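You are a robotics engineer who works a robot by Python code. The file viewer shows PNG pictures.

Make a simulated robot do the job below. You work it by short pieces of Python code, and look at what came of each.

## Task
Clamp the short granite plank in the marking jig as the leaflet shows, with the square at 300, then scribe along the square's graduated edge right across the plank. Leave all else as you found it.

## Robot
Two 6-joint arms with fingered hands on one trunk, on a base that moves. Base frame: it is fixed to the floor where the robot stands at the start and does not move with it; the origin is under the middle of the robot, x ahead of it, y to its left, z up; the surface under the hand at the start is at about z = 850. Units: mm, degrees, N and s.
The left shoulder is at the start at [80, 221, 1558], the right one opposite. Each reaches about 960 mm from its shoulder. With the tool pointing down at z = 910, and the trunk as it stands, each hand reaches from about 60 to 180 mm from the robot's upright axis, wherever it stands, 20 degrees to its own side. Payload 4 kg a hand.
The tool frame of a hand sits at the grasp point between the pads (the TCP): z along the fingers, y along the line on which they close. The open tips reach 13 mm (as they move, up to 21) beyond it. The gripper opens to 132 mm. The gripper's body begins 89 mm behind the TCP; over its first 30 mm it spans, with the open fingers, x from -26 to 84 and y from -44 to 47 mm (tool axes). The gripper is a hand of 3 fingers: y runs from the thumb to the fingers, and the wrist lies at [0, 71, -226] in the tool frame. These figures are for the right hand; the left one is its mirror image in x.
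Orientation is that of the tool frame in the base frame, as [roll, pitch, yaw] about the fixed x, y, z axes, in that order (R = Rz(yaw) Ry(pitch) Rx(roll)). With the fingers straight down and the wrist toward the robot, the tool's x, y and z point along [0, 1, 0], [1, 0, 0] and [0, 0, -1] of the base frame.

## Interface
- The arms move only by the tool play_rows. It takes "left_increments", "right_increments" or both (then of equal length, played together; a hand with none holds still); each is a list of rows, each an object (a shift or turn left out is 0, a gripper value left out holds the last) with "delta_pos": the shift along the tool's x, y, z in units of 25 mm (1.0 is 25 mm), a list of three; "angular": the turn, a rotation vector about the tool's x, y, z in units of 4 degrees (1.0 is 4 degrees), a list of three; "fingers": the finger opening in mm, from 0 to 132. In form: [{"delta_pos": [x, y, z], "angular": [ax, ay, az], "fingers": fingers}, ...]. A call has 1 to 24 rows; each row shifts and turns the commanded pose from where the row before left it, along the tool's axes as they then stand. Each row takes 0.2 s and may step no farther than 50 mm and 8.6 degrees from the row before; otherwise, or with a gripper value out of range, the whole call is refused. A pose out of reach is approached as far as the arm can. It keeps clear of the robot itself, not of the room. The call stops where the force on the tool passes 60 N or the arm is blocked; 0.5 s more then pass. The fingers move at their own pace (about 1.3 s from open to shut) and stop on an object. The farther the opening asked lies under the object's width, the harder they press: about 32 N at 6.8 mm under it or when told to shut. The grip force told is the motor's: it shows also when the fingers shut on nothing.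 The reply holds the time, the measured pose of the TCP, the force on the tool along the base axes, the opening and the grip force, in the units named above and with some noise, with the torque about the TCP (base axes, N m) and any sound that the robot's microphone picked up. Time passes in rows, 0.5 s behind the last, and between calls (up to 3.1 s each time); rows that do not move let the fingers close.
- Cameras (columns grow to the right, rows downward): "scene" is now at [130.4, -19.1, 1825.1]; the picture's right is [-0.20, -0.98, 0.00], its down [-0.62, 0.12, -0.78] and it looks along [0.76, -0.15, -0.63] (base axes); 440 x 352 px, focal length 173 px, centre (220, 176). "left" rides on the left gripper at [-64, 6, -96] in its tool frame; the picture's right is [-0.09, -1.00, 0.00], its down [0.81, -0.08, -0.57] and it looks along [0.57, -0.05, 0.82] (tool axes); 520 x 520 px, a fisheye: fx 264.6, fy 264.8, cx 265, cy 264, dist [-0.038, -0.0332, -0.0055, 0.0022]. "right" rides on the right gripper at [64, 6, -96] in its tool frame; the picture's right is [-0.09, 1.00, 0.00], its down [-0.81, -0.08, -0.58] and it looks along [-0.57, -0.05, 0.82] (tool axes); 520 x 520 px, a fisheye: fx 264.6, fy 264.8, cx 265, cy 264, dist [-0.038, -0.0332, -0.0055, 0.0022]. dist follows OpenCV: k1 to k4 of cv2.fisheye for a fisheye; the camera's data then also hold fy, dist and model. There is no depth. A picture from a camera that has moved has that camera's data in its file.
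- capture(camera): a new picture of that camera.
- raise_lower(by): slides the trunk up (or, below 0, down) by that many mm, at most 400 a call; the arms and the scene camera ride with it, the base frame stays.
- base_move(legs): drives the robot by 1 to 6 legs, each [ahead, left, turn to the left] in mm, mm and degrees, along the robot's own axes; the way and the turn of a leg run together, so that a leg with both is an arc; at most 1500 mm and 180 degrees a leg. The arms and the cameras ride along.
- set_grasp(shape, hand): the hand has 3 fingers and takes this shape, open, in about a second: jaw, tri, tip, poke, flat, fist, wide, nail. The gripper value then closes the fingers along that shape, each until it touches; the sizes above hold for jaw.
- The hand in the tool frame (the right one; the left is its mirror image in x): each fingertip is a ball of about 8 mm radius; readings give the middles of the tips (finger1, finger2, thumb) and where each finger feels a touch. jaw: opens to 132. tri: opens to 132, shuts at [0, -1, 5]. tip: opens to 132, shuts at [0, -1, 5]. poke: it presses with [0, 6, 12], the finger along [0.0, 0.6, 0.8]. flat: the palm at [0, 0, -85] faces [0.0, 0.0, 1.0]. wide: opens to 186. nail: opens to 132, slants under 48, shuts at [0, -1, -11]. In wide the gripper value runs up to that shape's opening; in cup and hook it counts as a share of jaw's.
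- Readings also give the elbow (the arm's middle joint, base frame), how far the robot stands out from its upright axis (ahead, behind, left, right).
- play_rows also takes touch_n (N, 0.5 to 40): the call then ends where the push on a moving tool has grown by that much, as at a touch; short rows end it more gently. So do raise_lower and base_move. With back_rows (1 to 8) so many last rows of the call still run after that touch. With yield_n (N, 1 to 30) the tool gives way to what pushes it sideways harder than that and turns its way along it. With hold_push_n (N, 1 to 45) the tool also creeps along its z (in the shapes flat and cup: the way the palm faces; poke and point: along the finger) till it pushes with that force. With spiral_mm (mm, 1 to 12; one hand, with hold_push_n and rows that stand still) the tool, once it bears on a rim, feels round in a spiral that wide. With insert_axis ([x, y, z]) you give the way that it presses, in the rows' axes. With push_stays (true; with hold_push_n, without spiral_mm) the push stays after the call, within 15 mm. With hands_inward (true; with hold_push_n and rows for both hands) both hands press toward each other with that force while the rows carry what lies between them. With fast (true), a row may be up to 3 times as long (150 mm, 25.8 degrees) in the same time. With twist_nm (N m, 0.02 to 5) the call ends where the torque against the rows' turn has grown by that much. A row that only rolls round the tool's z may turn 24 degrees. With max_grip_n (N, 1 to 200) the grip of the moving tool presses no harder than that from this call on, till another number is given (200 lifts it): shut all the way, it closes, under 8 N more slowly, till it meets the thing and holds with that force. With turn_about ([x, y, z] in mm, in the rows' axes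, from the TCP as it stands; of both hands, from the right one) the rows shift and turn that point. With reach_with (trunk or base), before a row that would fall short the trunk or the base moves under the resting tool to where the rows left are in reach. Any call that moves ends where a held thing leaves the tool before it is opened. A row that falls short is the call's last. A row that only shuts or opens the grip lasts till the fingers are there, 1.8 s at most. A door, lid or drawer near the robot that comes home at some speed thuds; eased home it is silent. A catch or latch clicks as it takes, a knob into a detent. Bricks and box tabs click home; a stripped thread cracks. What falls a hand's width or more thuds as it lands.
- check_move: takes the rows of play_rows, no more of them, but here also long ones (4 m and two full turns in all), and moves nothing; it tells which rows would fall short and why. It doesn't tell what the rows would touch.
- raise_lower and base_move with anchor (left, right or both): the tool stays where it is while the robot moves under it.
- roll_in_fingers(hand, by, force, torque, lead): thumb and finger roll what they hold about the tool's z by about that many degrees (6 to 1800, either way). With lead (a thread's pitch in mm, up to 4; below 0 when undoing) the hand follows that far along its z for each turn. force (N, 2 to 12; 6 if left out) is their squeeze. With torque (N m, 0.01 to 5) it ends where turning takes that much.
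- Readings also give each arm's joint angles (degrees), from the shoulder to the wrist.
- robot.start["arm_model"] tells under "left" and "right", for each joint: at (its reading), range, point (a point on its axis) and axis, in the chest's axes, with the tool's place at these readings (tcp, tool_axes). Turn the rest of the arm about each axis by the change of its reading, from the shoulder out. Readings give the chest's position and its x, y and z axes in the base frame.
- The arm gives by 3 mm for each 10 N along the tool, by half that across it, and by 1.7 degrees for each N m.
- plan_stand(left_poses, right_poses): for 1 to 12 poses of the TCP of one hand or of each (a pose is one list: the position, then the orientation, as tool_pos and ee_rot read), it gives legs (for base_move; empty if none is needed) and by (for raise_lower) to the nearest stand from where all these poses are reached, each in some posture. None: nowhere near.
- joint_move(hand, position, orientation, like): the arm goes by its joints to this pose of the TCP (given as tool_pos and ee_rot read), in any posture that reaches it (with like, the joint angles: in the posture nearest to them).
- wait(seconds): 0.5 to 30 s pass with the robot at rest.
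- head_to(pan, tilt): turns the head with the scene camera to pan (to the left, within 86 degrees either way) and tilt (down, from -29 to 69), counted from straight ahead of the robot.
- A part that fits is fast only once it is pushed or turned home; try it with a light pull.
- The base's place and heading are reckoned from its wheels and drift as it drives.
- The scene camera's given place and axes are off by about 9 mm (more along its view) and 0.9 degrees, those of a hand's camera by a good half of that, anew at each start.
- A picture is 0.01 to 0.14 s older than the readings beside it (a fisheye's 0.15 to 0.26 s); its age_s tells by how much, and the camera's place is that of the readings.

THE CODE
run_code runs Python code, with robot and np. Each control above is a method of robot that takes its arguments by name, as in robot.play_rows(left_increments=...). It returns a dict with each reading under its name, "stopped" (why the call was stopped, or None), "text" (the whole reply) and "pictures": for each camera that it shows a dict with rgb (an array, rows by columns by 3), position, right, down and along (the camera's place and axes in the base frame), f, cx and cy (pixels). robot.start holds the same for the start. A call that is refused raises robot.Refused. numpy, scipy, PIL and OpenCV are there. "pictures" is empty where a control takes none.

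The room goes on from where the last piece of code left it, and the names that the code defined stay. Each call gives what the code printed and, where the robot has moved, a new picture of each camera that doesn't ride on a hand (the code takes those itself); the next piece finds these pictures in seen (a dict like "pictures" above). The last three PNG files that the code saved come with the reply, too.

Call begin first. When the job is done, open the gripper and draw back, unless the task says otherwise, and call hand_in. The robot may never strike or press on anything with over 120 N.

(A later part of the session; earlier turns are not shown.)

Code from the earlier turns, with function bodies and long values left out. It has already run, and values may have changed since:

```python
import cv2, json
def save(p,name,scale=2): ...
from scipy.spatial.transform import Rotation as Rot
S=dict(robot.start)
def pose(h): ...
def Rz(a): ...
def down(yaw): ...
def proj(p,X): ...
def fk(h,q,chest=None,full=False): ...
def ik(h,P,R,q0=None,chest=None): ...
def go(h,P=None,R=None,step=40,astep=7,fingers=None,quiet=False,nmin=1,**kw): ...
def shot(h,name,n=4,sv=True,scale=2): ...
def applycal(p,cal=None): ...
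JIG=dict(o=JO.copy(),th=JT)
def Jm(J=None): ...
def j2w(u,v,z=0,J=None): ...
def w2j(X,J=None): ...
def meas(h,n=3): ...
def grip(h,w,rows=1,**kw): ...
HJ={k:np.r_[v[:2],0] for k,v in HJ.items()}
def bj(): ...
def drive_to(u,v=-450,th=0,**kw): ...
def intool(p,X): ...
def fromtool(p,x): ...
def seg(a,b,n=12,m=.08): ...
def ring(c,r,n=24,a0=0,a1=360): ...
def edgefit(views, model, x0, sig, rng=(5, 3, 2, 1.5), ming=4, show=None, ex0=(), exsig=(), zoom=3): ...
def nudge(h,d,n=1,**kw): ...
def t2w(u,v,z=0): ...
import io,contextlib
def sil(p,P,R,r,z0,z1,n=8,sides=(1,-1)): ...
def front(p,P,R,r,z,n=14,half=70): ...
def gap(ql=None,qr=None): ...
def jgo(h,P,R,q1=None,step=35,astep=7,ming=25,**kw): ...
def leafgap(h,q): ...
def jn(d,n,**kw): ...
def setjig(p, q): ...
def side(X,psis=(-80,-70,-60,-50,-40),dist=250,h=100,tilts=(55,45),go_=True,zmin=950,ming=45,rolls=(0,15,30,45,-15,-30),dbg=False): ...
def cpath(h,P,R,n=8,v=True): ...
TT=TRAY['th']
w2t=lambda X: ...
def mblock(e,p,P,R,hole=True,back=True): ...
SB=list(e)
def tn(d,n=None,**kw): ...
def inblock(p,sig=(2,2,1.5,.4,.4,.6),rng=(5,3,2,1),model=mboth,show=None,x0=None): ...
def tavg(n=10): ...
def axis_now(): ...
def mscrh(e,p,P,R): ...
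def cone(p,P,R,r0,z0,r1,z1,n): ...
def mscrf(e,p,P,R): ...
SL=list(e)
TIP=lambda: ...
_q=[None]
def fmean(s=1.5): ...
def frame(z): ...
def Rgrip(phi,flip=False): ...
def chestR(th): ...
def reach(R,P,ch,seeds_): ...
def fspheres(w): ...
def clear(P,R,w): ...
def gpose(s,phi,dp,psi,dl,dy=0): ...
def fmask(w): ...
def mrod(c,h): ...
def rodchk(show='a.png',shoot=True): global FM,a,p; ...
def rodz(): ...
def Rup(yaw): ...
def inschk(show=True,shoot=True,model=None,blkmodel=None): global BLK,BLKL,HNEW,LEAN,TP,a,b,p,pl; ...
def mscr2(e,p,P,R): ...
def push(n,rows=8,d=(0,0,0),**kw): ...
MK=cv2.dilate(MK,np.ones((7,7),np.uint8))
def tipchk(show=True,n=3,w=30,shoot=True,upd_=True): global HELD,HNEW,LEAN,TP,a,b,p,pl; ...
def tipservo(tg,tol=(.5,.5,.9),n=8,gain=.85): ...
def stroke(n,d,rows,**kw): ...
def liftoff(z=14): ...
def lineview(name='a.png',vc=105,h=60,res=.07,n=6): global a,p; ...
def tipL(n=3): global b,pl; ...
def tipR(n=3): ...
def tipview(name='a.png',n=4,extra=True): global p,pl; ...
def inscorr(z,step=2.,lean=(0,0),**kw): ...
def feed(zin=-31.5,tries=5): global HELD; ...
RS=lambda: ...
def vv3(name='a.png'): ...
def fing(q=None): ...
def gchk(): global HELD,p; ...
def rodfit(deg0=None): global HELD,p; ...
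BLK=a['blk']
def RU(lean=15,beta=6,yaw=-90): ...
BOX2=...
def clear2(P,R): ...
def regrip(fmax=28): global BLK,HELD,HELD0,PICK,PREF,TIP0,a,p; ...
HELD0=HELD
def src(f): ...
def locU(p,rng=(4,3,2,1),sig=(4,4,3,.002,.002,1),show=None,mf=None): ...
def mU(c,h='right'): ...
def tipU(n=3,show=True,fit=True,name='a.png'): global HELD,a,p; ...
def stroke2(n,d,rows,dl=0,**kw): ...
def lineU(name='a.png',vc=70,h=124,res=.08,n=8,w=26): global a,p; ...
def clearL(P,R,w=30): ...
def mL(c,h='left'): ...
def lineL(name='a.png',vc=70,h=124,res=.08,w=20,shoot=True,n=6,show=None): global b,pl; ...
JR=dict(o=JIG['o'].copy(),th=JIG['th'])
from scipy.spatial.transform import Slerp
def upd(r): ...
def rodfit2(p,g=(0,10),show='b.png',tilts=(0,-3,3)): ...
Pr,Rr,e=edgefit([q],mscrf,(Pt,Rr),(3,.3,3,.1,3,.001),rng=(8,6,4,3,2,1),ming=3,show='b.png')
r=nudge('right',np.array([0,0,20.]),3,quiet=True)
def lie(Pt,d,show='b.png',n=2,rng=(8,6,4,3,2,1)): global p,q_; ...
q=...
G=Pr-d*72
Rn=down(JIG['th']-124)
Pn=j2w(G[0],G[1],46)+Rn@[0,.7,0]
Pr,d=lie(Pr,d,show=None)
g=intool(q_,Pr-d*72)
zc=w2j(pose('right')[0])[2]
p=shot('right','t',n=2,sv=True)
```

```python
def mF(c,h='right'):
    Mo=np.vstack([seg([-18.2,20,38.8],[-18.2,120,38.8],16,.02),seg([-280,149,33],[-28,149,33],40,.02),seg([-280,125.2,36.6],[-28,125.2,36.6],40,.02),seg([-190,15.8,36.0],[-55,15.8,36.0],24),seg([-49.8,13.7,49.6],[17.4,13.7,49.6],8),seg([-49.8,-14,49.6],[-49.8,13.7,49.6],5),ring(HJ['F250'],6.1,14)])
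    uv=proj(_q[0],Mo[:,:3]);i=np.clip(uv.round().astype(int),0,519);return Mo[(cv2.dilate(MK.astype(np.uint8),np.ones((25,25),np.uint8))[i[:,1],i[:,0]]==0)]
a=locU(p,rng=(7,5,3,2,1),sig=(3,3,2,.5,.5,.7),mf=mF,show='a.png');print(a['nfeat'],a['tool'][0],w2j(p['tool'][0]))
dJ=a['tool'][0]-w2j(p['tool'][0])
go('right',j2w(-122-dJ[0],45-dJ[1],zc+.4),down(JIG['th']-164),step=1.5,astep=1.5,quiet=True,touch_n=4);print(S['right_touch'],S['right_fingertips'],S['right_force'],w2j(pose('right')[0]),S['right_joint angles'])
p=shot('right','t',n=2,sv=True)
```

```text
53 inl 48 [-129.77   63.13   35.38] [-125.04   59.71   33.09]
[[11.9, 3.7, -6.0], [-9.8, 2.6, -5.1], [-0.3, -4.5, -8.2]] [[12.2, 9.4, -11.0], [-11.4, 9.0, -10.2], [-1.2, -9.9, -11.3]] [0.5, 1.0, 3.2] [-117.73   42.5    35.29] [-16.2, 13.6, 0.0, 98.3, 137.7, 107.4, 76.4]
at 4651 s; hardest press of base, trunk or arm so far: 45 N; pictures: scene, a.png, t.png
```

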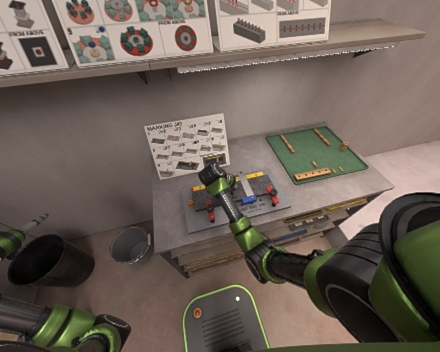

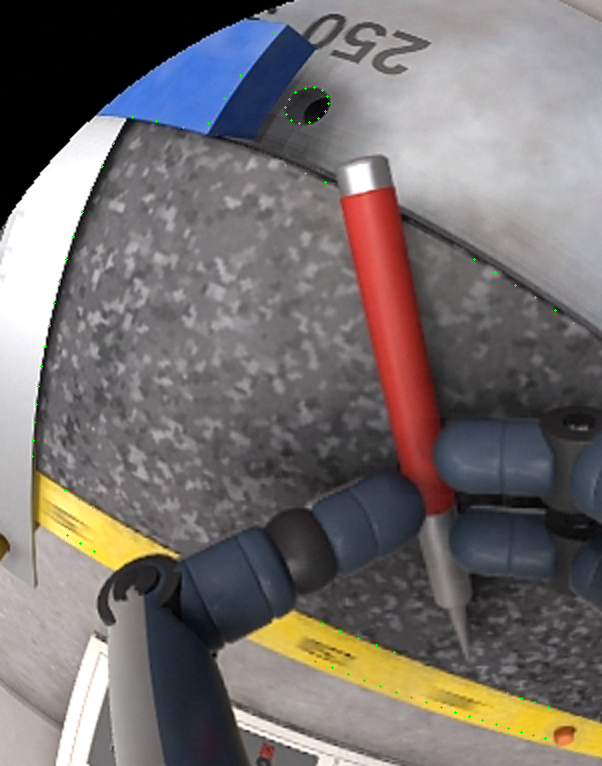

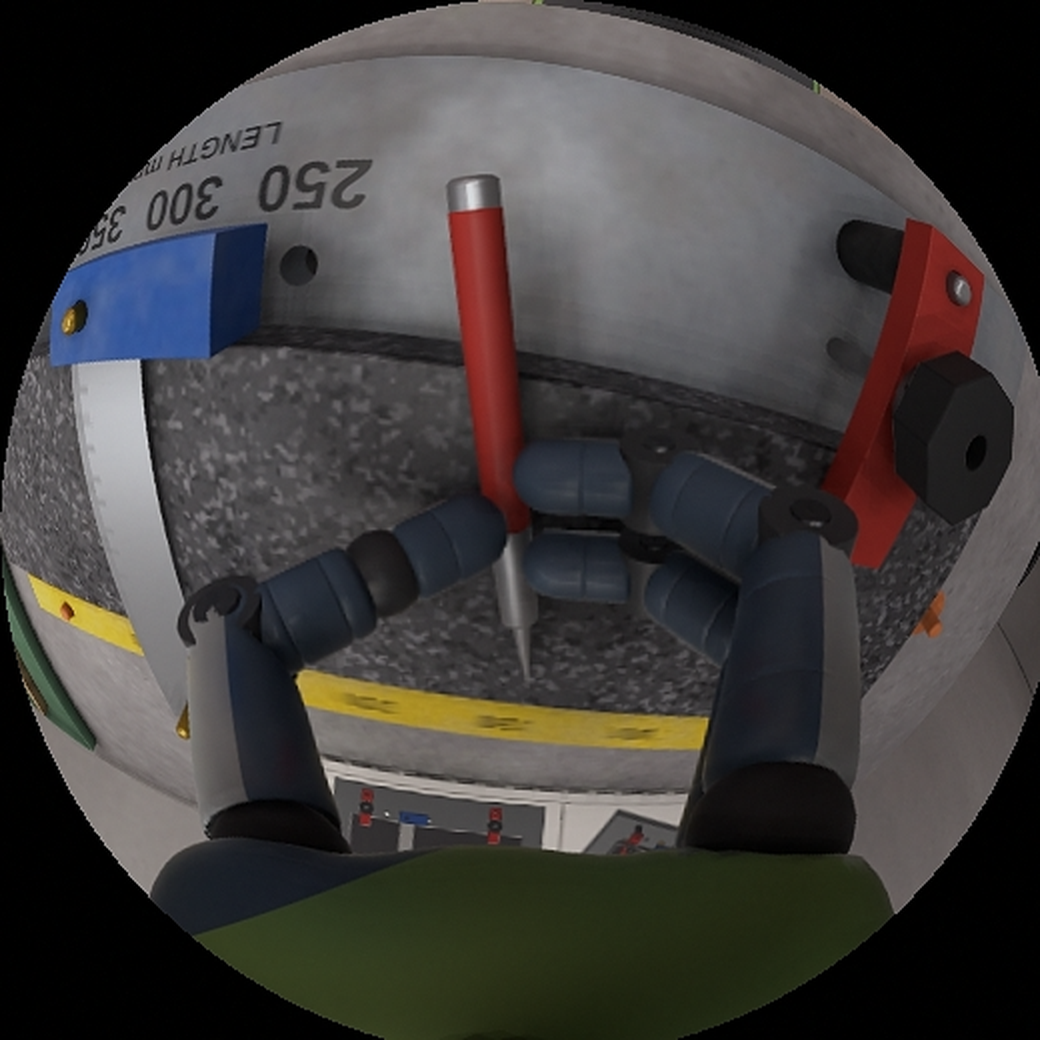

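```python
a=locU(p,rng=(8,6,4,3,2,1),sig=(4,4,2,.5,.5,.7),mf=mF,show='a.png');print(a['nfeat'],a['tool'][0],w2j(p['tool'][0]));setjig(p,a);print(JIG)
Pr,d=lie([-102,-24],[.276,-.961,0],show=None);print('overhang',(15.8-Pr[1])/-d[1])
grip('right',18,2,quiet=True);Pr,d=lie(Pr,d,show=None);Pr,d=lie(Pr,d,show=None)
nudge('right',np.array([0,0,14.]),5,quiet=True);Pr,d=lie(Pr,d);save(p,'t.png')
```

```text
56 inl 43 [-119.89   46.23   36.26] [-117.27   42.47   35.29]
{'o': array([508.35, 135.28, 872.34]), 'th': np.float64(-7.734893074067756)}
fit n 66 inl 37 x top [-99.9 -22.5  42.5] psi -162.6
overhang 40.12267604541772
fit n 104 inl 83  top [-99.  -21.5  41.3] psi -164.1
fit n 104 inl 84  top [-99.  -21.5  41.3] psi -164.1
fit n 97 inl 82 x top [-98.3 -22.2  43.2] psi -163.9
at 4658 s; hardest press of base, trunk or arm so far: 45 N; pictures: scene, a.png, b.png, t.png
```

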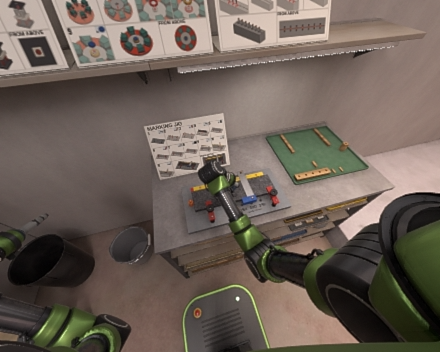

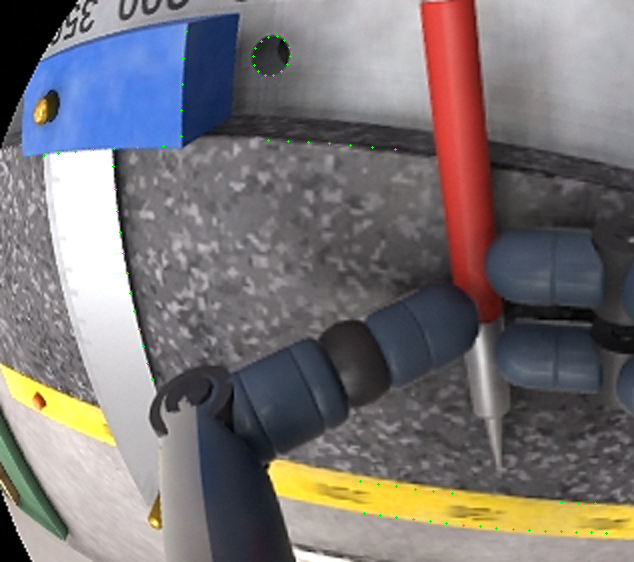

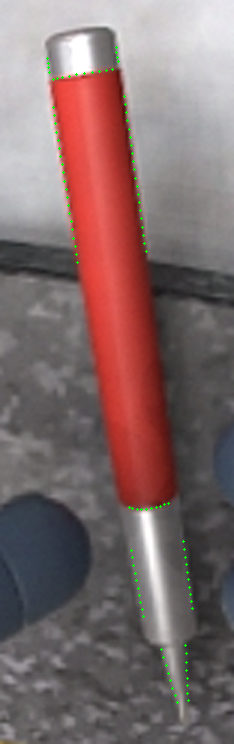

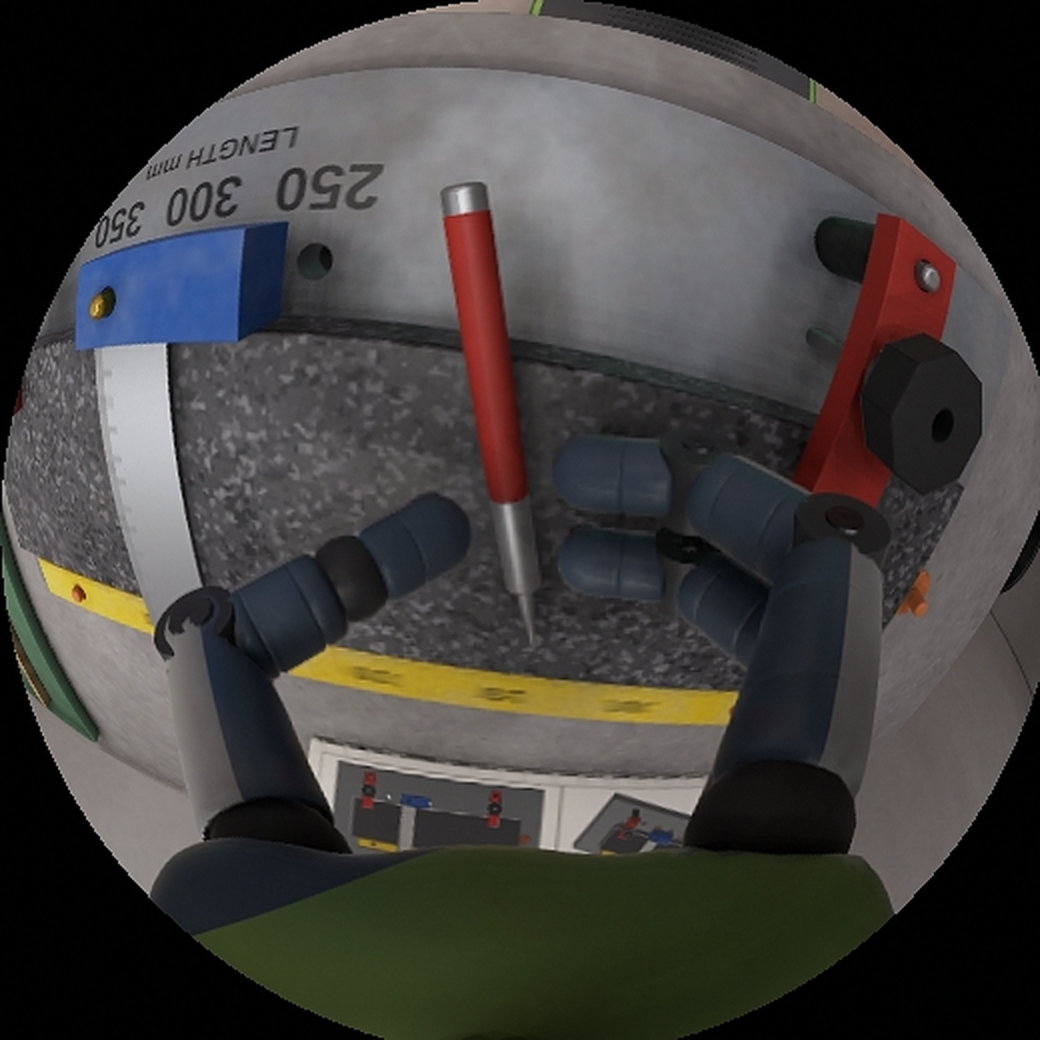

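```python
Rn=down(JIG['th']-162)
assert cpath('right',j2w(-108,40,95),Rn,n=2);go('right',j2w(-108,40,95),Rn,step=10,quiet=True)
grip('right',60,1,quiet=True);r=upd(robot.set_grasp(shape='jaw',hand='right'));grip('right',22,2,quiet=True);print(S['right_fingertips'])
G=Pr-d*22;Rn=down(JIG['th']-163.5);Pn=j2w(G[0],G[1],64)+Rn@[0,.5,0]
c_,r_=fspheres(22);W=np.array([G[0],G[1],45])+c_@(Jm().T@Rn).T
print({k:round(float((np.linalg.norm(np.maximum(np.maximum(np.array(lo)-W,W-np.array(hi)),0),axis=1)-r_).min()),1) for k,(lo,hi) in BOX2.items()})
assert cpath('right',Pn,Rn,n=3);go('right',Pn,Rn,step=8,quiet=True,touch_n=3)
Pr,d=lie(Pr,d);save(p,'t.png');print(intool(q_,Pr-d*22))
```

```text
(np.float64(0.0), [-15, 15, 0, 103, 137, 110, 71], 918, 310)
    (np.float64(0.0), [-15, 15, 0, 106, 137, 111, 66], 940, 310)
[[11.6, 19.1, 5.4], [-11.7, 19.0, 5.2], [0.1, -20.2, 3.5]]
{'plank': 2.7, 'stock': 14.2, 'pf': 50.3, 'pb': 151.4, 'knobL': 31.0, 'strapL': 44.7, 'knobR': 129.6}
    (np.float64(0.0), [-15, 12, 0, 108, 137, 111, 68], 929, 310)
    (np.float64(0.0), [-15, 10, 0, 109, 137, 111, 69], 919, 311)
    (np.float64(0.0), [-16, 8, 0, 110, 137, 111, 70], 909, 311)
fit n 103 inl 95  top [-98.6 -22.2  42. ] psi -164.2
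[-0.92 -1.06 22.47]
at 4668 s; hardest press of base, trunk or arm so far: 45 N; pictures: scene, b.png, t.png
```

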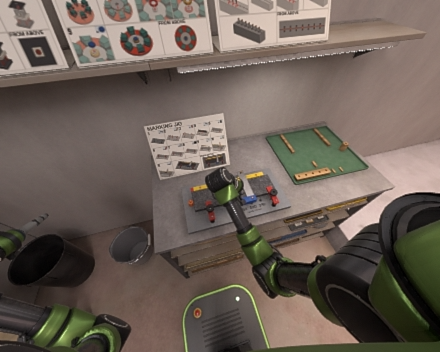

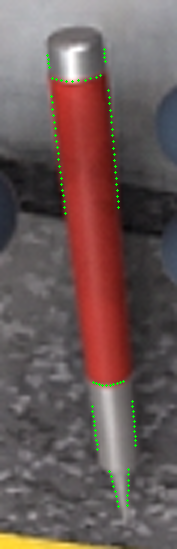

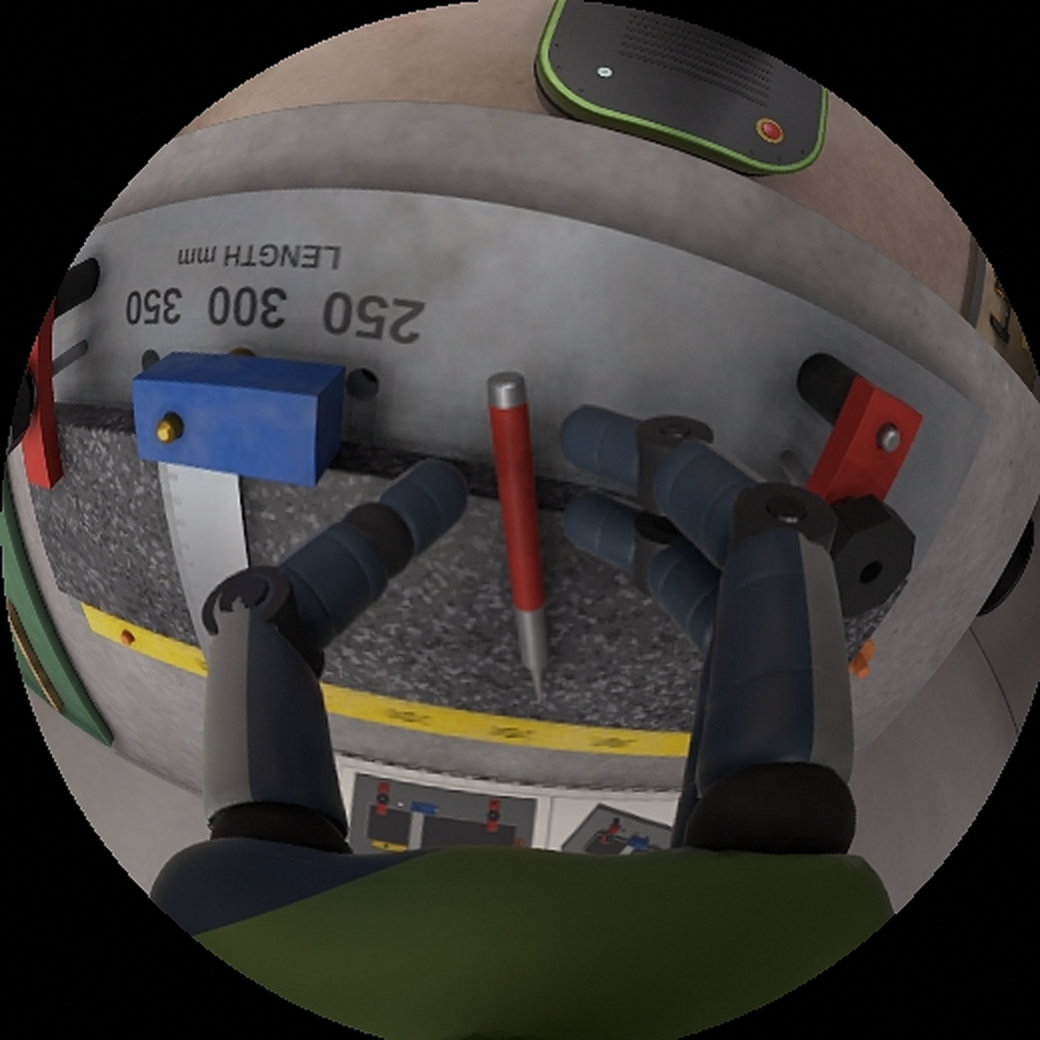

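```python
def rodfit3(p,g=(0,3),tx=22,show=None,tilts=(0,-3,3),v=True,model=None):
    best=None
    for tz in tilts:
        Rr_=Rz(tz)@HELD0[1];H=(np.array([0,g[0],g[1]])+Rr_[:,2]*tx,Rr_)
        with contextlib.redirect_stdout(io.StringIO()) as o: P,R,e=edgefit([p],model or mscrf,(fromtool(p,H[0]),p['tool'][1]@H[1]),(1,1.5,1.5,3,3,.01),rng=(5,4,3,2,1),ming=3)
        n=int(o.getvalue().split('inl ')[1].split()[0])
        if best is None or n>best[0]: best=(n,P,R)
    n,P,R=best
    if show:
        with contextlib.redirect_stdout(io.StringIO()): edgefit([p],model or mscrf,(P,R),(.01,)*6,rng=(1,),ming=3,show=show)
    H=(intool(p,P),p['tool'][1].T@R);ax=H[1][:,2];g=(H[0]-ax*H[0][0]/ax[0])
    if v: print('  inl',n,'grip',g[1:].round(1),'top x',H[0][0].round(1),'deg',np.degrees(np.arcsin(ax[1:])).round(1),'tip',w2j(fromtool(p,H[0]-ax*133.7)).round(1),'top',w2j(P).round(1),'touch',S['right_touch'])
    return H,g
g=intool(q_,Pr-d*22);tn([g[0],g[1]+.5,g[2]-9],6,touch_n=1.5)
Pr,d=lie(Pr,d,show=None);g=intool(q_,Pr-d*22);print(g);H,g2=rodfit3(p,g[1:])
tn([g[0],g[1]+.5,g[2]-3.8],10,touch_n=1.5)
Pr,d=lie(Pr,d,show=None);g=intool(q_,Pr-d*22);print(g,S['right_force']);H,g2=rodfit3(p,g[1:],show='b.png');save(p,'t.png');print(w2j(p['tool'][0]))
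```

```text
fit n 103 inl 92  top [-98.4 -23.4  40.8] psi -164.2
[ 0.83  1.   10.04]
  inl 94 grip [1.  9.9] top x 22.9 deg [ 0.9 -0.4] tip [-134.9  105.1   40.5] top [-98.4 -23.5  41. ] touch None
fit n 104 inl 102 top [-96.4 -22.2  42.7] psi -164.2
[ 0.06 -0.84  2.47] [-0.1, 0.4, 1.0]
  inl 102 grip [-0.8  1.9] top x 22.4 deg [ 0.9 -0.6] tip [-132.7  106.1   42.5] top [-96.3 -22.6  43.5] touch None
[-103.19   -1.25   45.16]
at 4674 s; hardest press of base, trunk or arm so far: 45 N; pictures: scene, b.png, t.png
```

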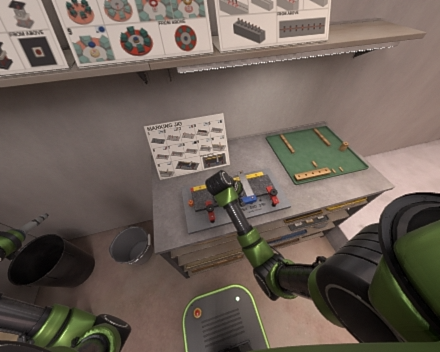

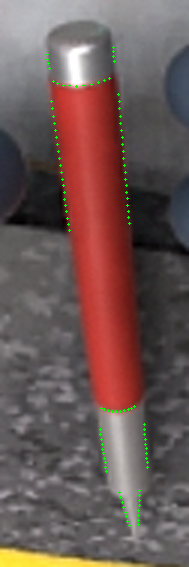

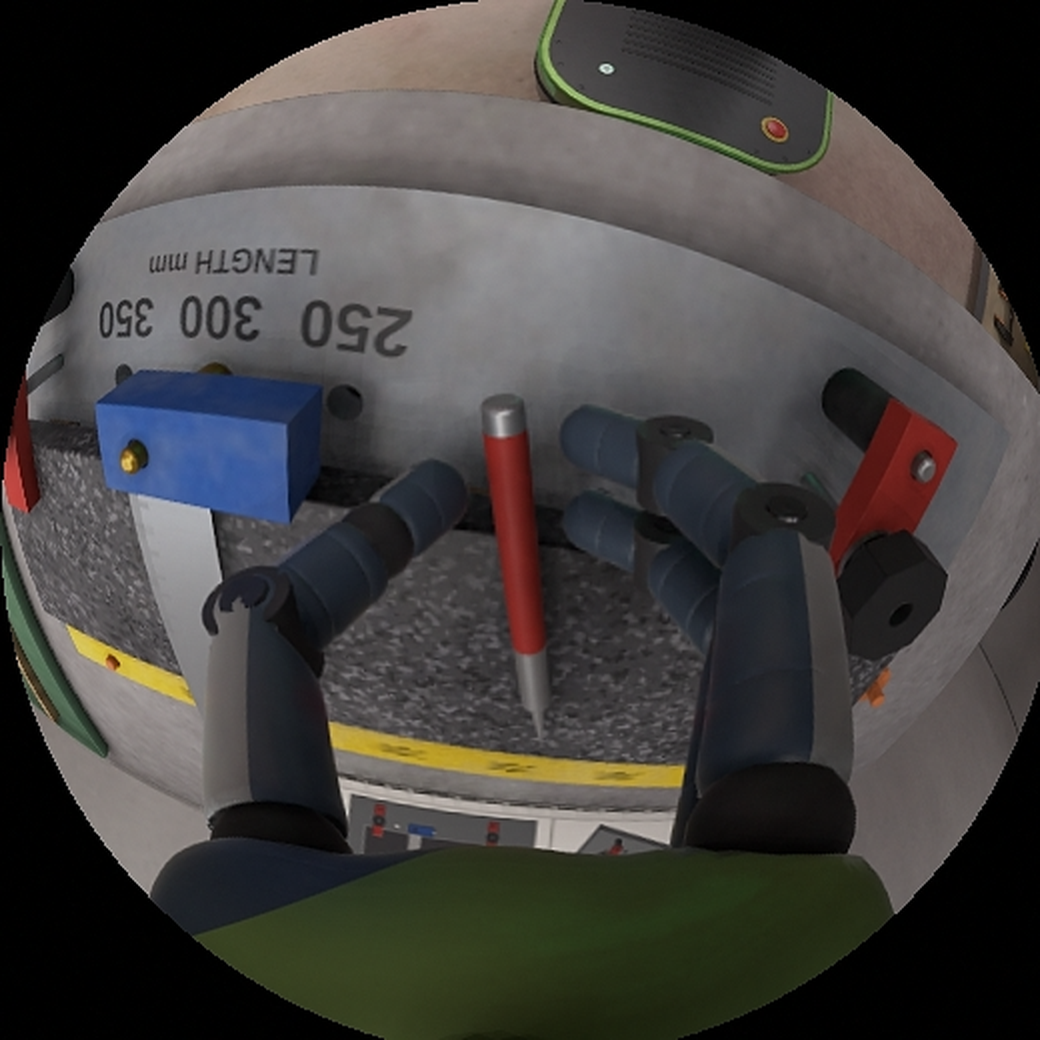

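```python
for i in range(10):
    if abs(g2[2]-3.0)<.35 and abs(g2[1]+.3)<1.2: break
    tn([0,(g2[1]+.3)*.7,(g2[2]-3.0)*.7],1,touch_n=2);p=shot('right','t',n=3,sv=False);H,g2=rodfit3(p,g2[1:],tx=H[0][0],tilts=(0,))
else: raise RuntimeError('not centred')
grip('right',0,3,max_grip_n=6,quiet=True);tavg(6)
p=shot('right','t',n=3,sv=True);H,g2=rodfit3(p,(0,3),tx=H[0][0])
```

```text
inl 97 grip [0.5 2.8] top x 22.8 deg [ 1.  -0.9] tip [-133.9  104.6   41.8] top [-97.6 -24.   43.5] touch None
touch [[11.2, 3.8, 6.1], [-12.0, 5.0, 5.0], [0.0, -5.3, 5.2]] 6 
tips  [[11.4, 10.0, 5.7], [-12.2, 10.5, 6.6], [0.0, -11.7, 3.9]] 
F [-0.38  0.17  0.18  0.01  0.   -0.01] w 3.2
  inl 73 grip [-0.8  3.2] top x 22.5 deg [-0.7 -0.6] tip [-135.8  104.4   42. ] top [-95.8 -23.2  42.9] touch [[11.0, 3.9, 6.1], [-12.1, 4.0, 5.5], [0.0, -6.7, 5.3]]
at 4682 s; hardest press of base, trunk or arm so far: 45 N; pictures: scene, t.png
```

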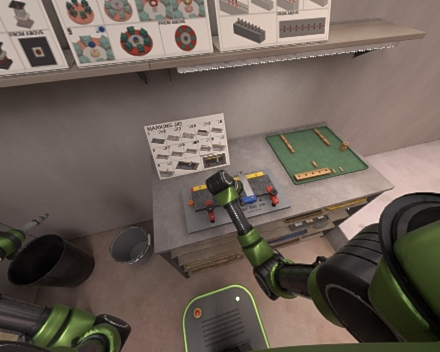

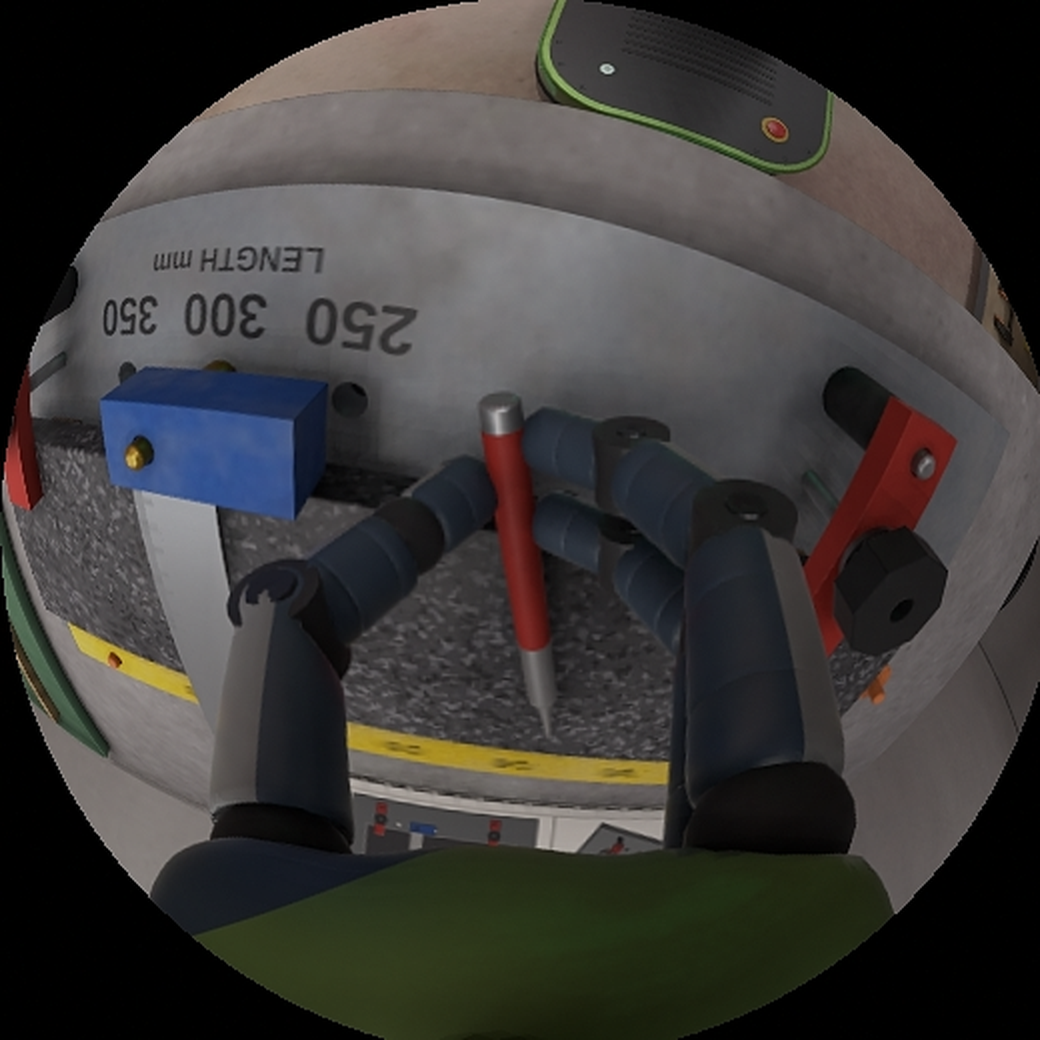

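```python
grip('right',0,3,max_grip_n=14,quiet=True);tavg(4)
r=nudge('right',np.array([0,0,12.]),6,quiet=True);print(r['stopped'])
if not r['stopped']: tavg(4)
p=shot('right','t',n=3,sv=True);H,g2=rodfit3(p,(0,3),tx=22.5,show='b.png')
```

```text
touch [[11.0, 4.0, 5.0], [-12.0, 5.6, 4.8], [-0.1, -4.8, 3.8]] 4 
tips  [[11.4, 10.0, 5.7], [-11.9, 9.4, 4.1], [0.1, -11.2, 4.2]] 
F [-0.03 -0.2  -0.2  -0.   -0.01 -0.01] w 3.7
None
touch [[10.6, 4.0, 5.1], [-12.1, 5.0, 5.0], [0.6, -5.0, 3.7]] 4 
tips  [[11.4, 10.0, 5.7], [-11.9, 9.4, 4.1], [0.1, -11.2, 4.2]] 
F [ 0.07 -0.3  -0.23 -0.    0.01  0.01] w 3.7
  inl 69 grip [-0.6  4.1] top x 21.7 deg [-0.8 -0.6] tip [-137.3  105.8   51.7] top [-97.  -21.7  52.6] touch [[11.4, 4.3, 4.6], [-12.3, 5.0, 5.0], [0.3, -5.5, 4.5]]
at 4690 s; hardest press of base, trunk or arm so far: 45 N; pictures: scene, t.png, b.png
```

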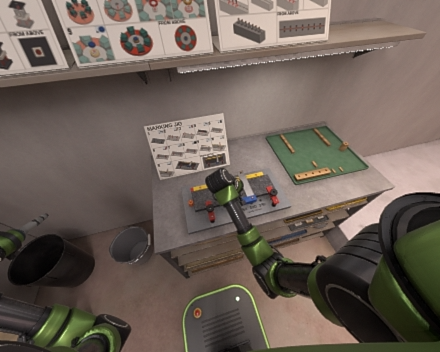

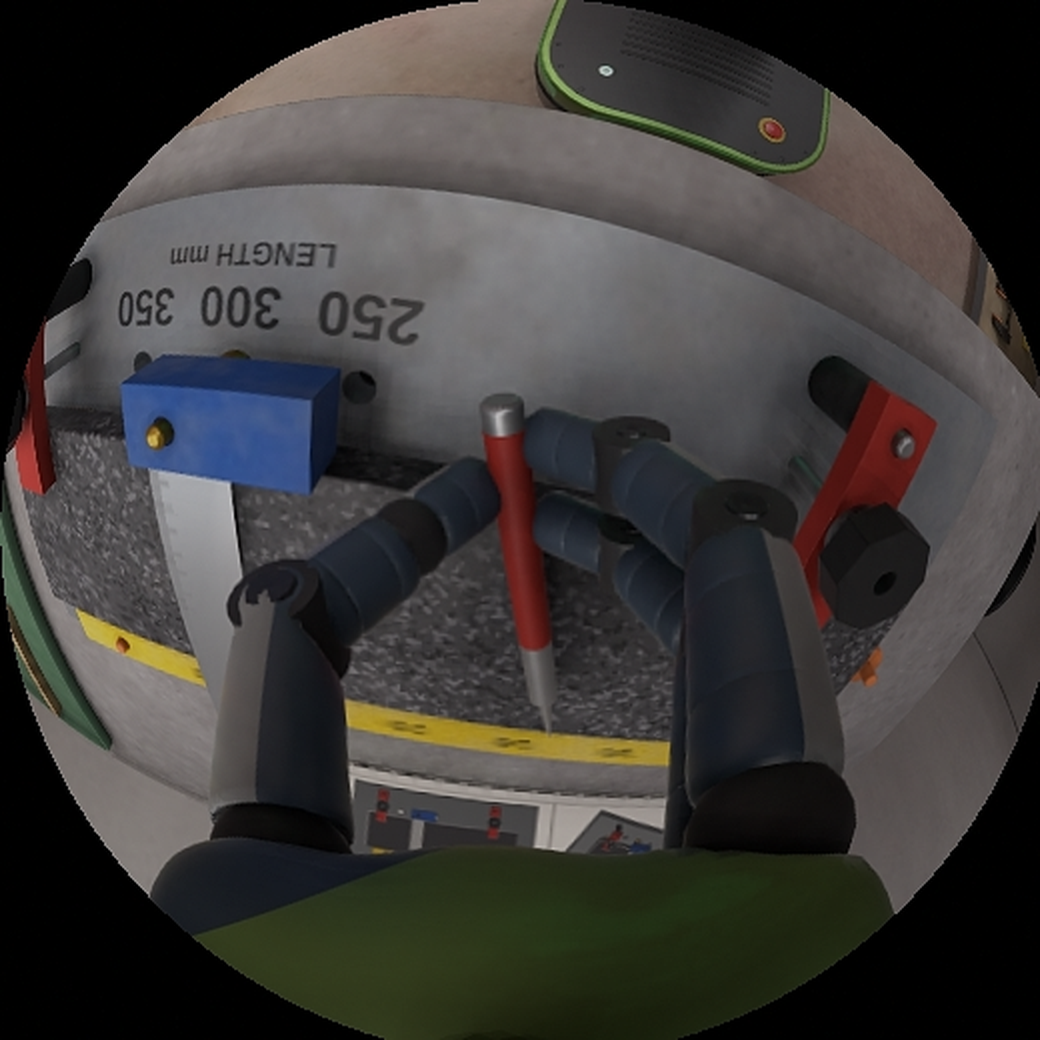

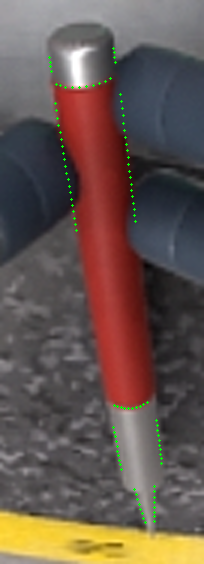

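```python
HELD=(H[0]-[0,0,.6],H[1]);HELDT=HELD
JIG.update(o=JR['o'].copy(),th=JR['th'])
P0,R0=pose('right')
WP=[(w2j(P0),R0),(np.array([-100,20,95.]),RU(0,82,-150)),(np.array([-80,60,140.]),RU(0,62,-118)),(np.array([-20,90,195.]),RU(5,30,-97)),(np.array([27,108,225.]),RU(12,6,-90))]
q=np.array(S['right_joint angles']);ok=True
for (ta,Ra),(tb,Rb) in zip(WP,WP[1:]):
    sl=Slerp([0,1],Rot.from_matrix([Ra,Rb]))
    for s in (.33,.66,1):
        Ri=sl(s).as_matrix();Pi=j2w(*(ta+(tb-ta)*s));q,e=ik('right',Pi,Ri,q);c=clear2(w2j(Pi),Jm().T@Ri);tp=w2j(Pi+Ri@TIP());print(q.round(),round(e,1),tp.round(),min(c.values()),round(leafgap('right',q)));ok&=e<.5 and tp[2]>52 and q[5]<114 and q[4]<162
if ok:
    for t_,R_ in WP[1:]:
        go('right',j2w(*t_),R_,step=10,astep=4,quiet=True)
    p=shot('right','t',n=2,sv=True);H,g2=rodfit3(p,(0,3),tx=22.5)
```

```text
[-16.  10.   0. 109. 137. 110.  65.] 0.0 [-143.  107.   59.] 15 252
[-15.  12.   0. 107. 136. 110.  59.] 0.0 [-150.  111.   67.] 26 248
[-15.  15.   0. 106. 136. 111.  54.] 0.0 [-156.  115.   75.] 39 243
[-16.  18.   0. 103. 134. 108.  42.] 0.0 [-163.  115.   77.] 53 230
[-17.  20.   0. 101. 134. 105.  30.] 0.0 [-167.  111.   80.] 67 218
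[-18.  22.   0.  99. 133. 101.  18.] 0.0 [-166.  105.   83.] 82 207
[-19.  23.   0.  97. 128.  98.   7.] 0.0 [-140.   98.   85.] 99 203
[-19.  22.   0.  96. 124.  93.  -4.] 0.0 [-109.   91.   88.] 117 200
[-19.  21.   0.  96. 121.  87. -15.] 0.0 [-73.  86.  96.] 136 198
[-19.  20.   0.  95. 117.  83. -21.] 0.0 [-43.  84. 100.] 146 196
[-18.  18.   0.  94. 114.  79. -26.] 0.0 [-12.  84. 107.] 151 194
[-17.  17.   0.  94. 110.  74. -31.] 0.0 [ 20.  84. 116.] 135 194
  inl 62 grip [-0.7  4.5] top x 20.9 deg [-0.4 -0.2] tip [ 19.3  83.4 115.4] top [ 32.3 111.9 245.4] touch [[10.7, 3.6, 5.4], [-12.6, 4.1, 5.1], [-0.8, -5.3, 3.9]]
at 4699 s; hardest press of base, trunk or arm so far: 45 N; pictures: scene, t.png
```

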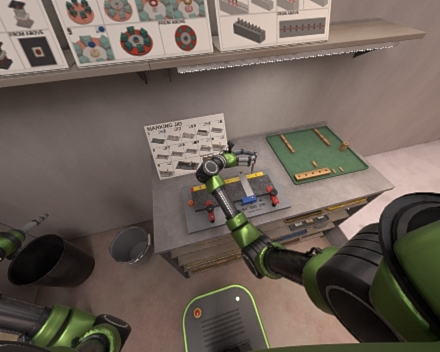

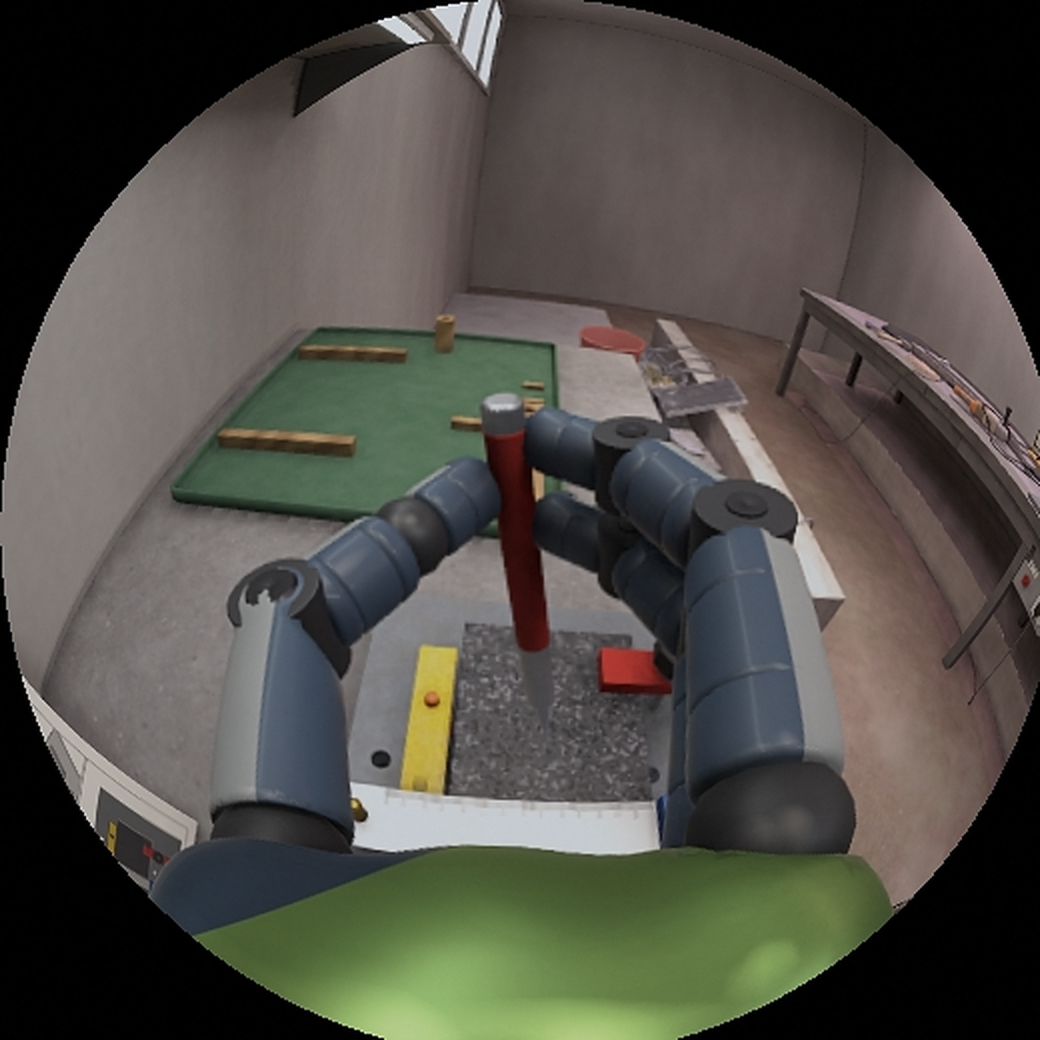

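```python
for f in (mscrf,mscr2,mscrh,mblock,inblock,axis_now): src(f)
qc=np.array([15,-9,0,125,68,-61,37.]);Pc,Rc=fk('right',qc);print(w2j(Pc))
jgo('right',Pc,Rc,qc,step=20,astep=4,quiet=True);print(S['right_touch'])
drive_to(382,-560);print(S['right_touch'],w2t(pose('right')[0]),BLK[0],w2t(BLK[0]))
```

```text
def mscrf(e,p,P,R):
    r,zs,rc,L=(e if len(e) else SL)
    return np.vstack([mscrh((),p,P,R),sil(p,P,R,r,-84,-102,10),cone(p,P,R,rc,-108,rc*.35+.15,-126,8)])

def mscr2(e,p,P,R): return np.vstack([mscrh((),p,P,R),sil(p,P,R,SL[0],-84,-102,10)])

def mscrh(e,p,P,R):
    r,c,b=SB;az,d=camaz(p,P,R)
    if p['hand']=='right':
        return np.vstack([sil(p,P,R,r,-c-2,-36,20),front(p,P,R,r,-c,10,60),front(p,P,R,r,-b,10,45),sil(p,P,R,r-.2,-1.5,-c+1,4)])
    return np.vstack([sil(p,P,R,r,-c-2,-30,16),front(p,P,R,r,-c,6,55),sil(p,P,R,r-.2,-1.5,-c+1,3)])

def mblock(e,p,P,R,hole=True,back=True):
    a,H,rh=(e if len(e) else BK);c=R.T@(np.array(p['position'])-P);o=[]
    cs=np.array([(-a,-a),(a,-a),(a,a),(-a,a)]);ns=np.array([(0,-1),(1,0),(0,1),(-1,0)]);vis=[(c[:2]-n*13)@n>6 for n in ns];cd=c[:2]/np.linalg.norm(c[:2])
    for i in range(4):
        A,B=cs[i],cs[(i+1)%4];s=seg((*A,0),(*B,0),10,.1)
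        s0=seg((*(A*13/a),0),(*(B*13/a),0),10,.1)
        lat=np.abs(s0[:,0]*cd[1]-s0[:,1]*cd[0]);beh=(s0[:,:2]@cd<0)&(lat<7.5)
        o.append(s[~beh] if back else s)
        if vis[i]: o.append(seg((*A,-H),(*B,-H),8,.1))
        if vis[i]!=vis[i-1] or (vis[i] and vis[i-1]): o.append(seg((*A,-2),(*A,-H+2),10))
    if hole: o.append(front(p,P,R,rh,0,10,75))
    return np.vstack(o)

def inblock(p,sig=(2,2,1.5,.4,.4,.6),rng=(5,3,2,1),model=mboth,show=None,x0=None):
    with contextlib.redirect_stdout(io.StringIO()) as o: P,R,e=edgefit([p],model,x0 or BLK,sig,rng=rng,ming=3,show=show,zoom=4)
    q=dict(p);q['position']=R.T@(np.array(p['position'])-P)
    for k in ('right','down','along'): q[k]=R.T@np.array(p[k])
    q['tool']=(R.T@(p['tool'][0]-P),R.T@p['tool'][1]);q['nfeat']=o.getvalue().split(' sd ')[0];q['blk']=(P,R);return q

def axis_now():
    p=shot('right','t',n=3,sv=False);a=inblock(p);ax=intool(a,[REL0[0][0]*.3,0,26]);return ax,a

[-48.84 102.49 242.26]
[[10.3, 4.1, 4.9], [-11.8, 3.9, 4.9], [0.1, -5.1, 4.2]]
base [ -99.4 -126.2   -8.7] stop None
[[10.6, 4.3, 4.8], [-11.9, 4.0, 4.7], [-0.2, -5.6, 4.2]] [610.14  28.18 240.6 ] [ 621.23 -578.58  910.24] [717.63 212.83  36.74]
at 4712 s; hardest press of base, trunk or arm so far: 45 N; pictures: scene
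```

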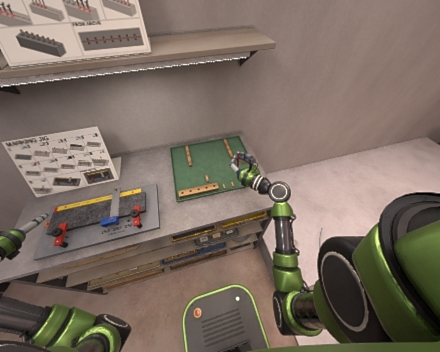

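```python
def mtop2(e,p,P,R):
    r,c,b=SB
    o=[sil(p,P,R,r,-46,-b+3,20),front(p,P,R,r,-b,10,45),sil(p,P,R,SL[0],-84,-102,10)]
    if p['hand']=='right': o+=[front(p,P,R,r,-c,10,50),sil(p,P,R,r-.2,-1.,-4,2)]
    return np.vstack(o)
def mtop(e,p,P,R):
    r,zs,rc,L=SL;return np.vstack([mtop2((),p,P,R),cone(p,P,R,rc,-108,rc*.35+.15,-126,8)])
drive_to(382,-442);print(bj(),gap())
p=shot('right','t',n=3,sv=False);HELD,g2=rodfit3(p,(0,3),tx=22,model=mtop,show='c.png')
R=Rup(TT);P=BLK[0]+[0,0,35]-R@TIP();assert cpath('right',P,R,n=3,v=False)
go('right',P,R,step=10,astep=2,quiet=True,touch_n=3)
LS=side(t2w(712,215,55),psis=(-95,-85,-75,-65),h=135,dist=235,zmin=968,ming=42,go_=True)
p=shot('right','t',n=3,sv=False);pl=shot('left','tl',n=3,sv=False)
a=inblock(p,model=mblock,sig=(8,8,1.5,.002,.002,.6),rng=(16,12,8,6,4,3,2,1),show='a.png');print(a['nfeat'])
b=inblock(pl,model=mblock,sig=(3,3,3,.1,.1,.5),rng=(8,6,4,3,2,1),show='b.png',x0=a['blk']);print(b['nfeat']);save(p,'t.png')
```

```text
base [   8.3 -164.1   -8.8] stop None
(array([ 378.13, -447.56]), np.float64(0.2702791515325167)) 311.6466688875713
  inl 93 grip [-0.9  4.7] top x 21.5 deg [-0.5  0.6] tip [610.3 142.5 130.4] top [608.2 157.5 263.2] touch [[11.2, 4.1, 4.9], [-12.0, 4.2, 5.0], [0.0, -4.4, 3.9]]
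  side -95 55 45 [-22.  23.   0.  85.  63. -43. 157.] gap 48 low 982 leaf 426
fit n 61 inl 61 x [ 8.54 -8.65 -0.55  0.    0.   -0.49]
fit n 72 inl 69 x [-2.86  1.46  3.94 -0.02 -0.02  0.79]
at 4731 s; hardest press of base, trunk or arm so far: 45 N; pictures: scene, a.png, b.png, t.png
```

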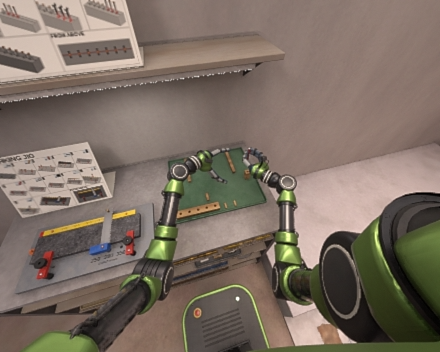

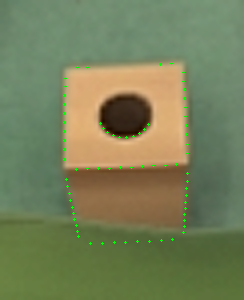

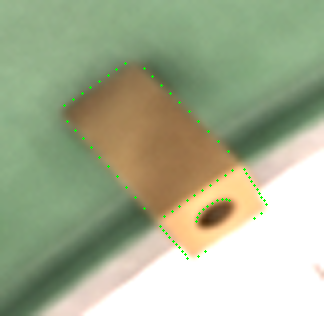

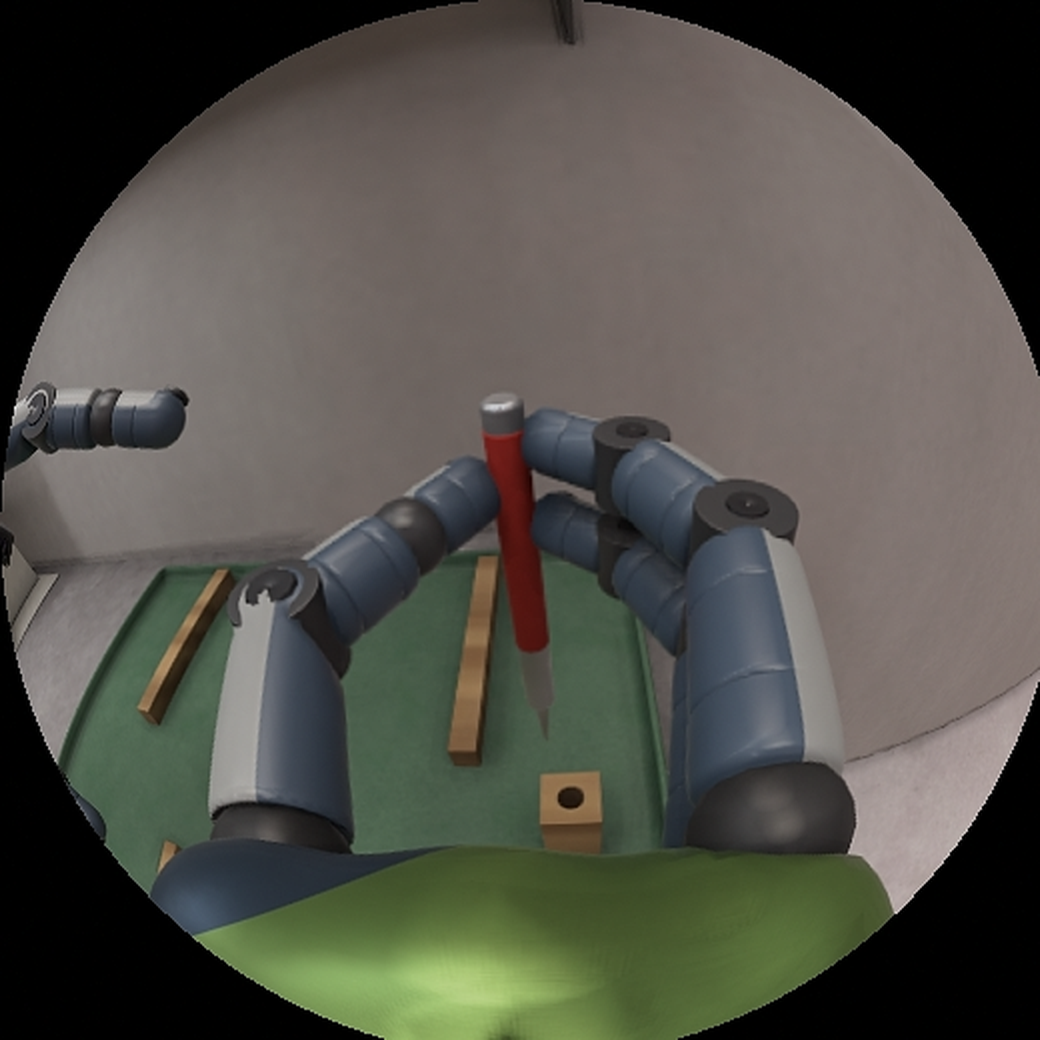

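```python
BLK=a['blk'];BLKL=b['blk']
inschk(shoot=False,show=False,model=mtop);HELD=HNEW
inscorr(16);inschk(show=False,model=mtop);HELD=HNEW
inscorr(6);inschk(show=2,model=mtop);HELD=HNEW
```

```text
61 inl 61 x / 72 inl 68 x / 183 inl 150 | tip [-7.9 10.  33.8] lean [-0.4  0.5] | grip y,z [-0.9  5.1] top x 21.3 deg [-0.4  0.3] F [ 0.1 -0.3 -0.6]
71 inl 68 x / 72 inl 62 x / 180 inl 169 | tip [-1.8  0.5 14.8] lean [ 0.2 -0.2] | grip y,z [-0.9  4.7] top x 20.8 deg [-0.3  0.1] F [ 0.   1.  -0.6]
71 inl 65 x / 72 inl 61 x / 184 inl 171 | tip [-0.8  0.9  6.5] lean [ 0.2 -0. ] | grip y,z [-0.9  4.8] top x 21.0 deg [-0.3  0.3] F [-1.1  1.  -1.8]
at 4742 s; hardest press of base, trunk or arm so far: 45 N; pictures: scene, b.png, a.png
```

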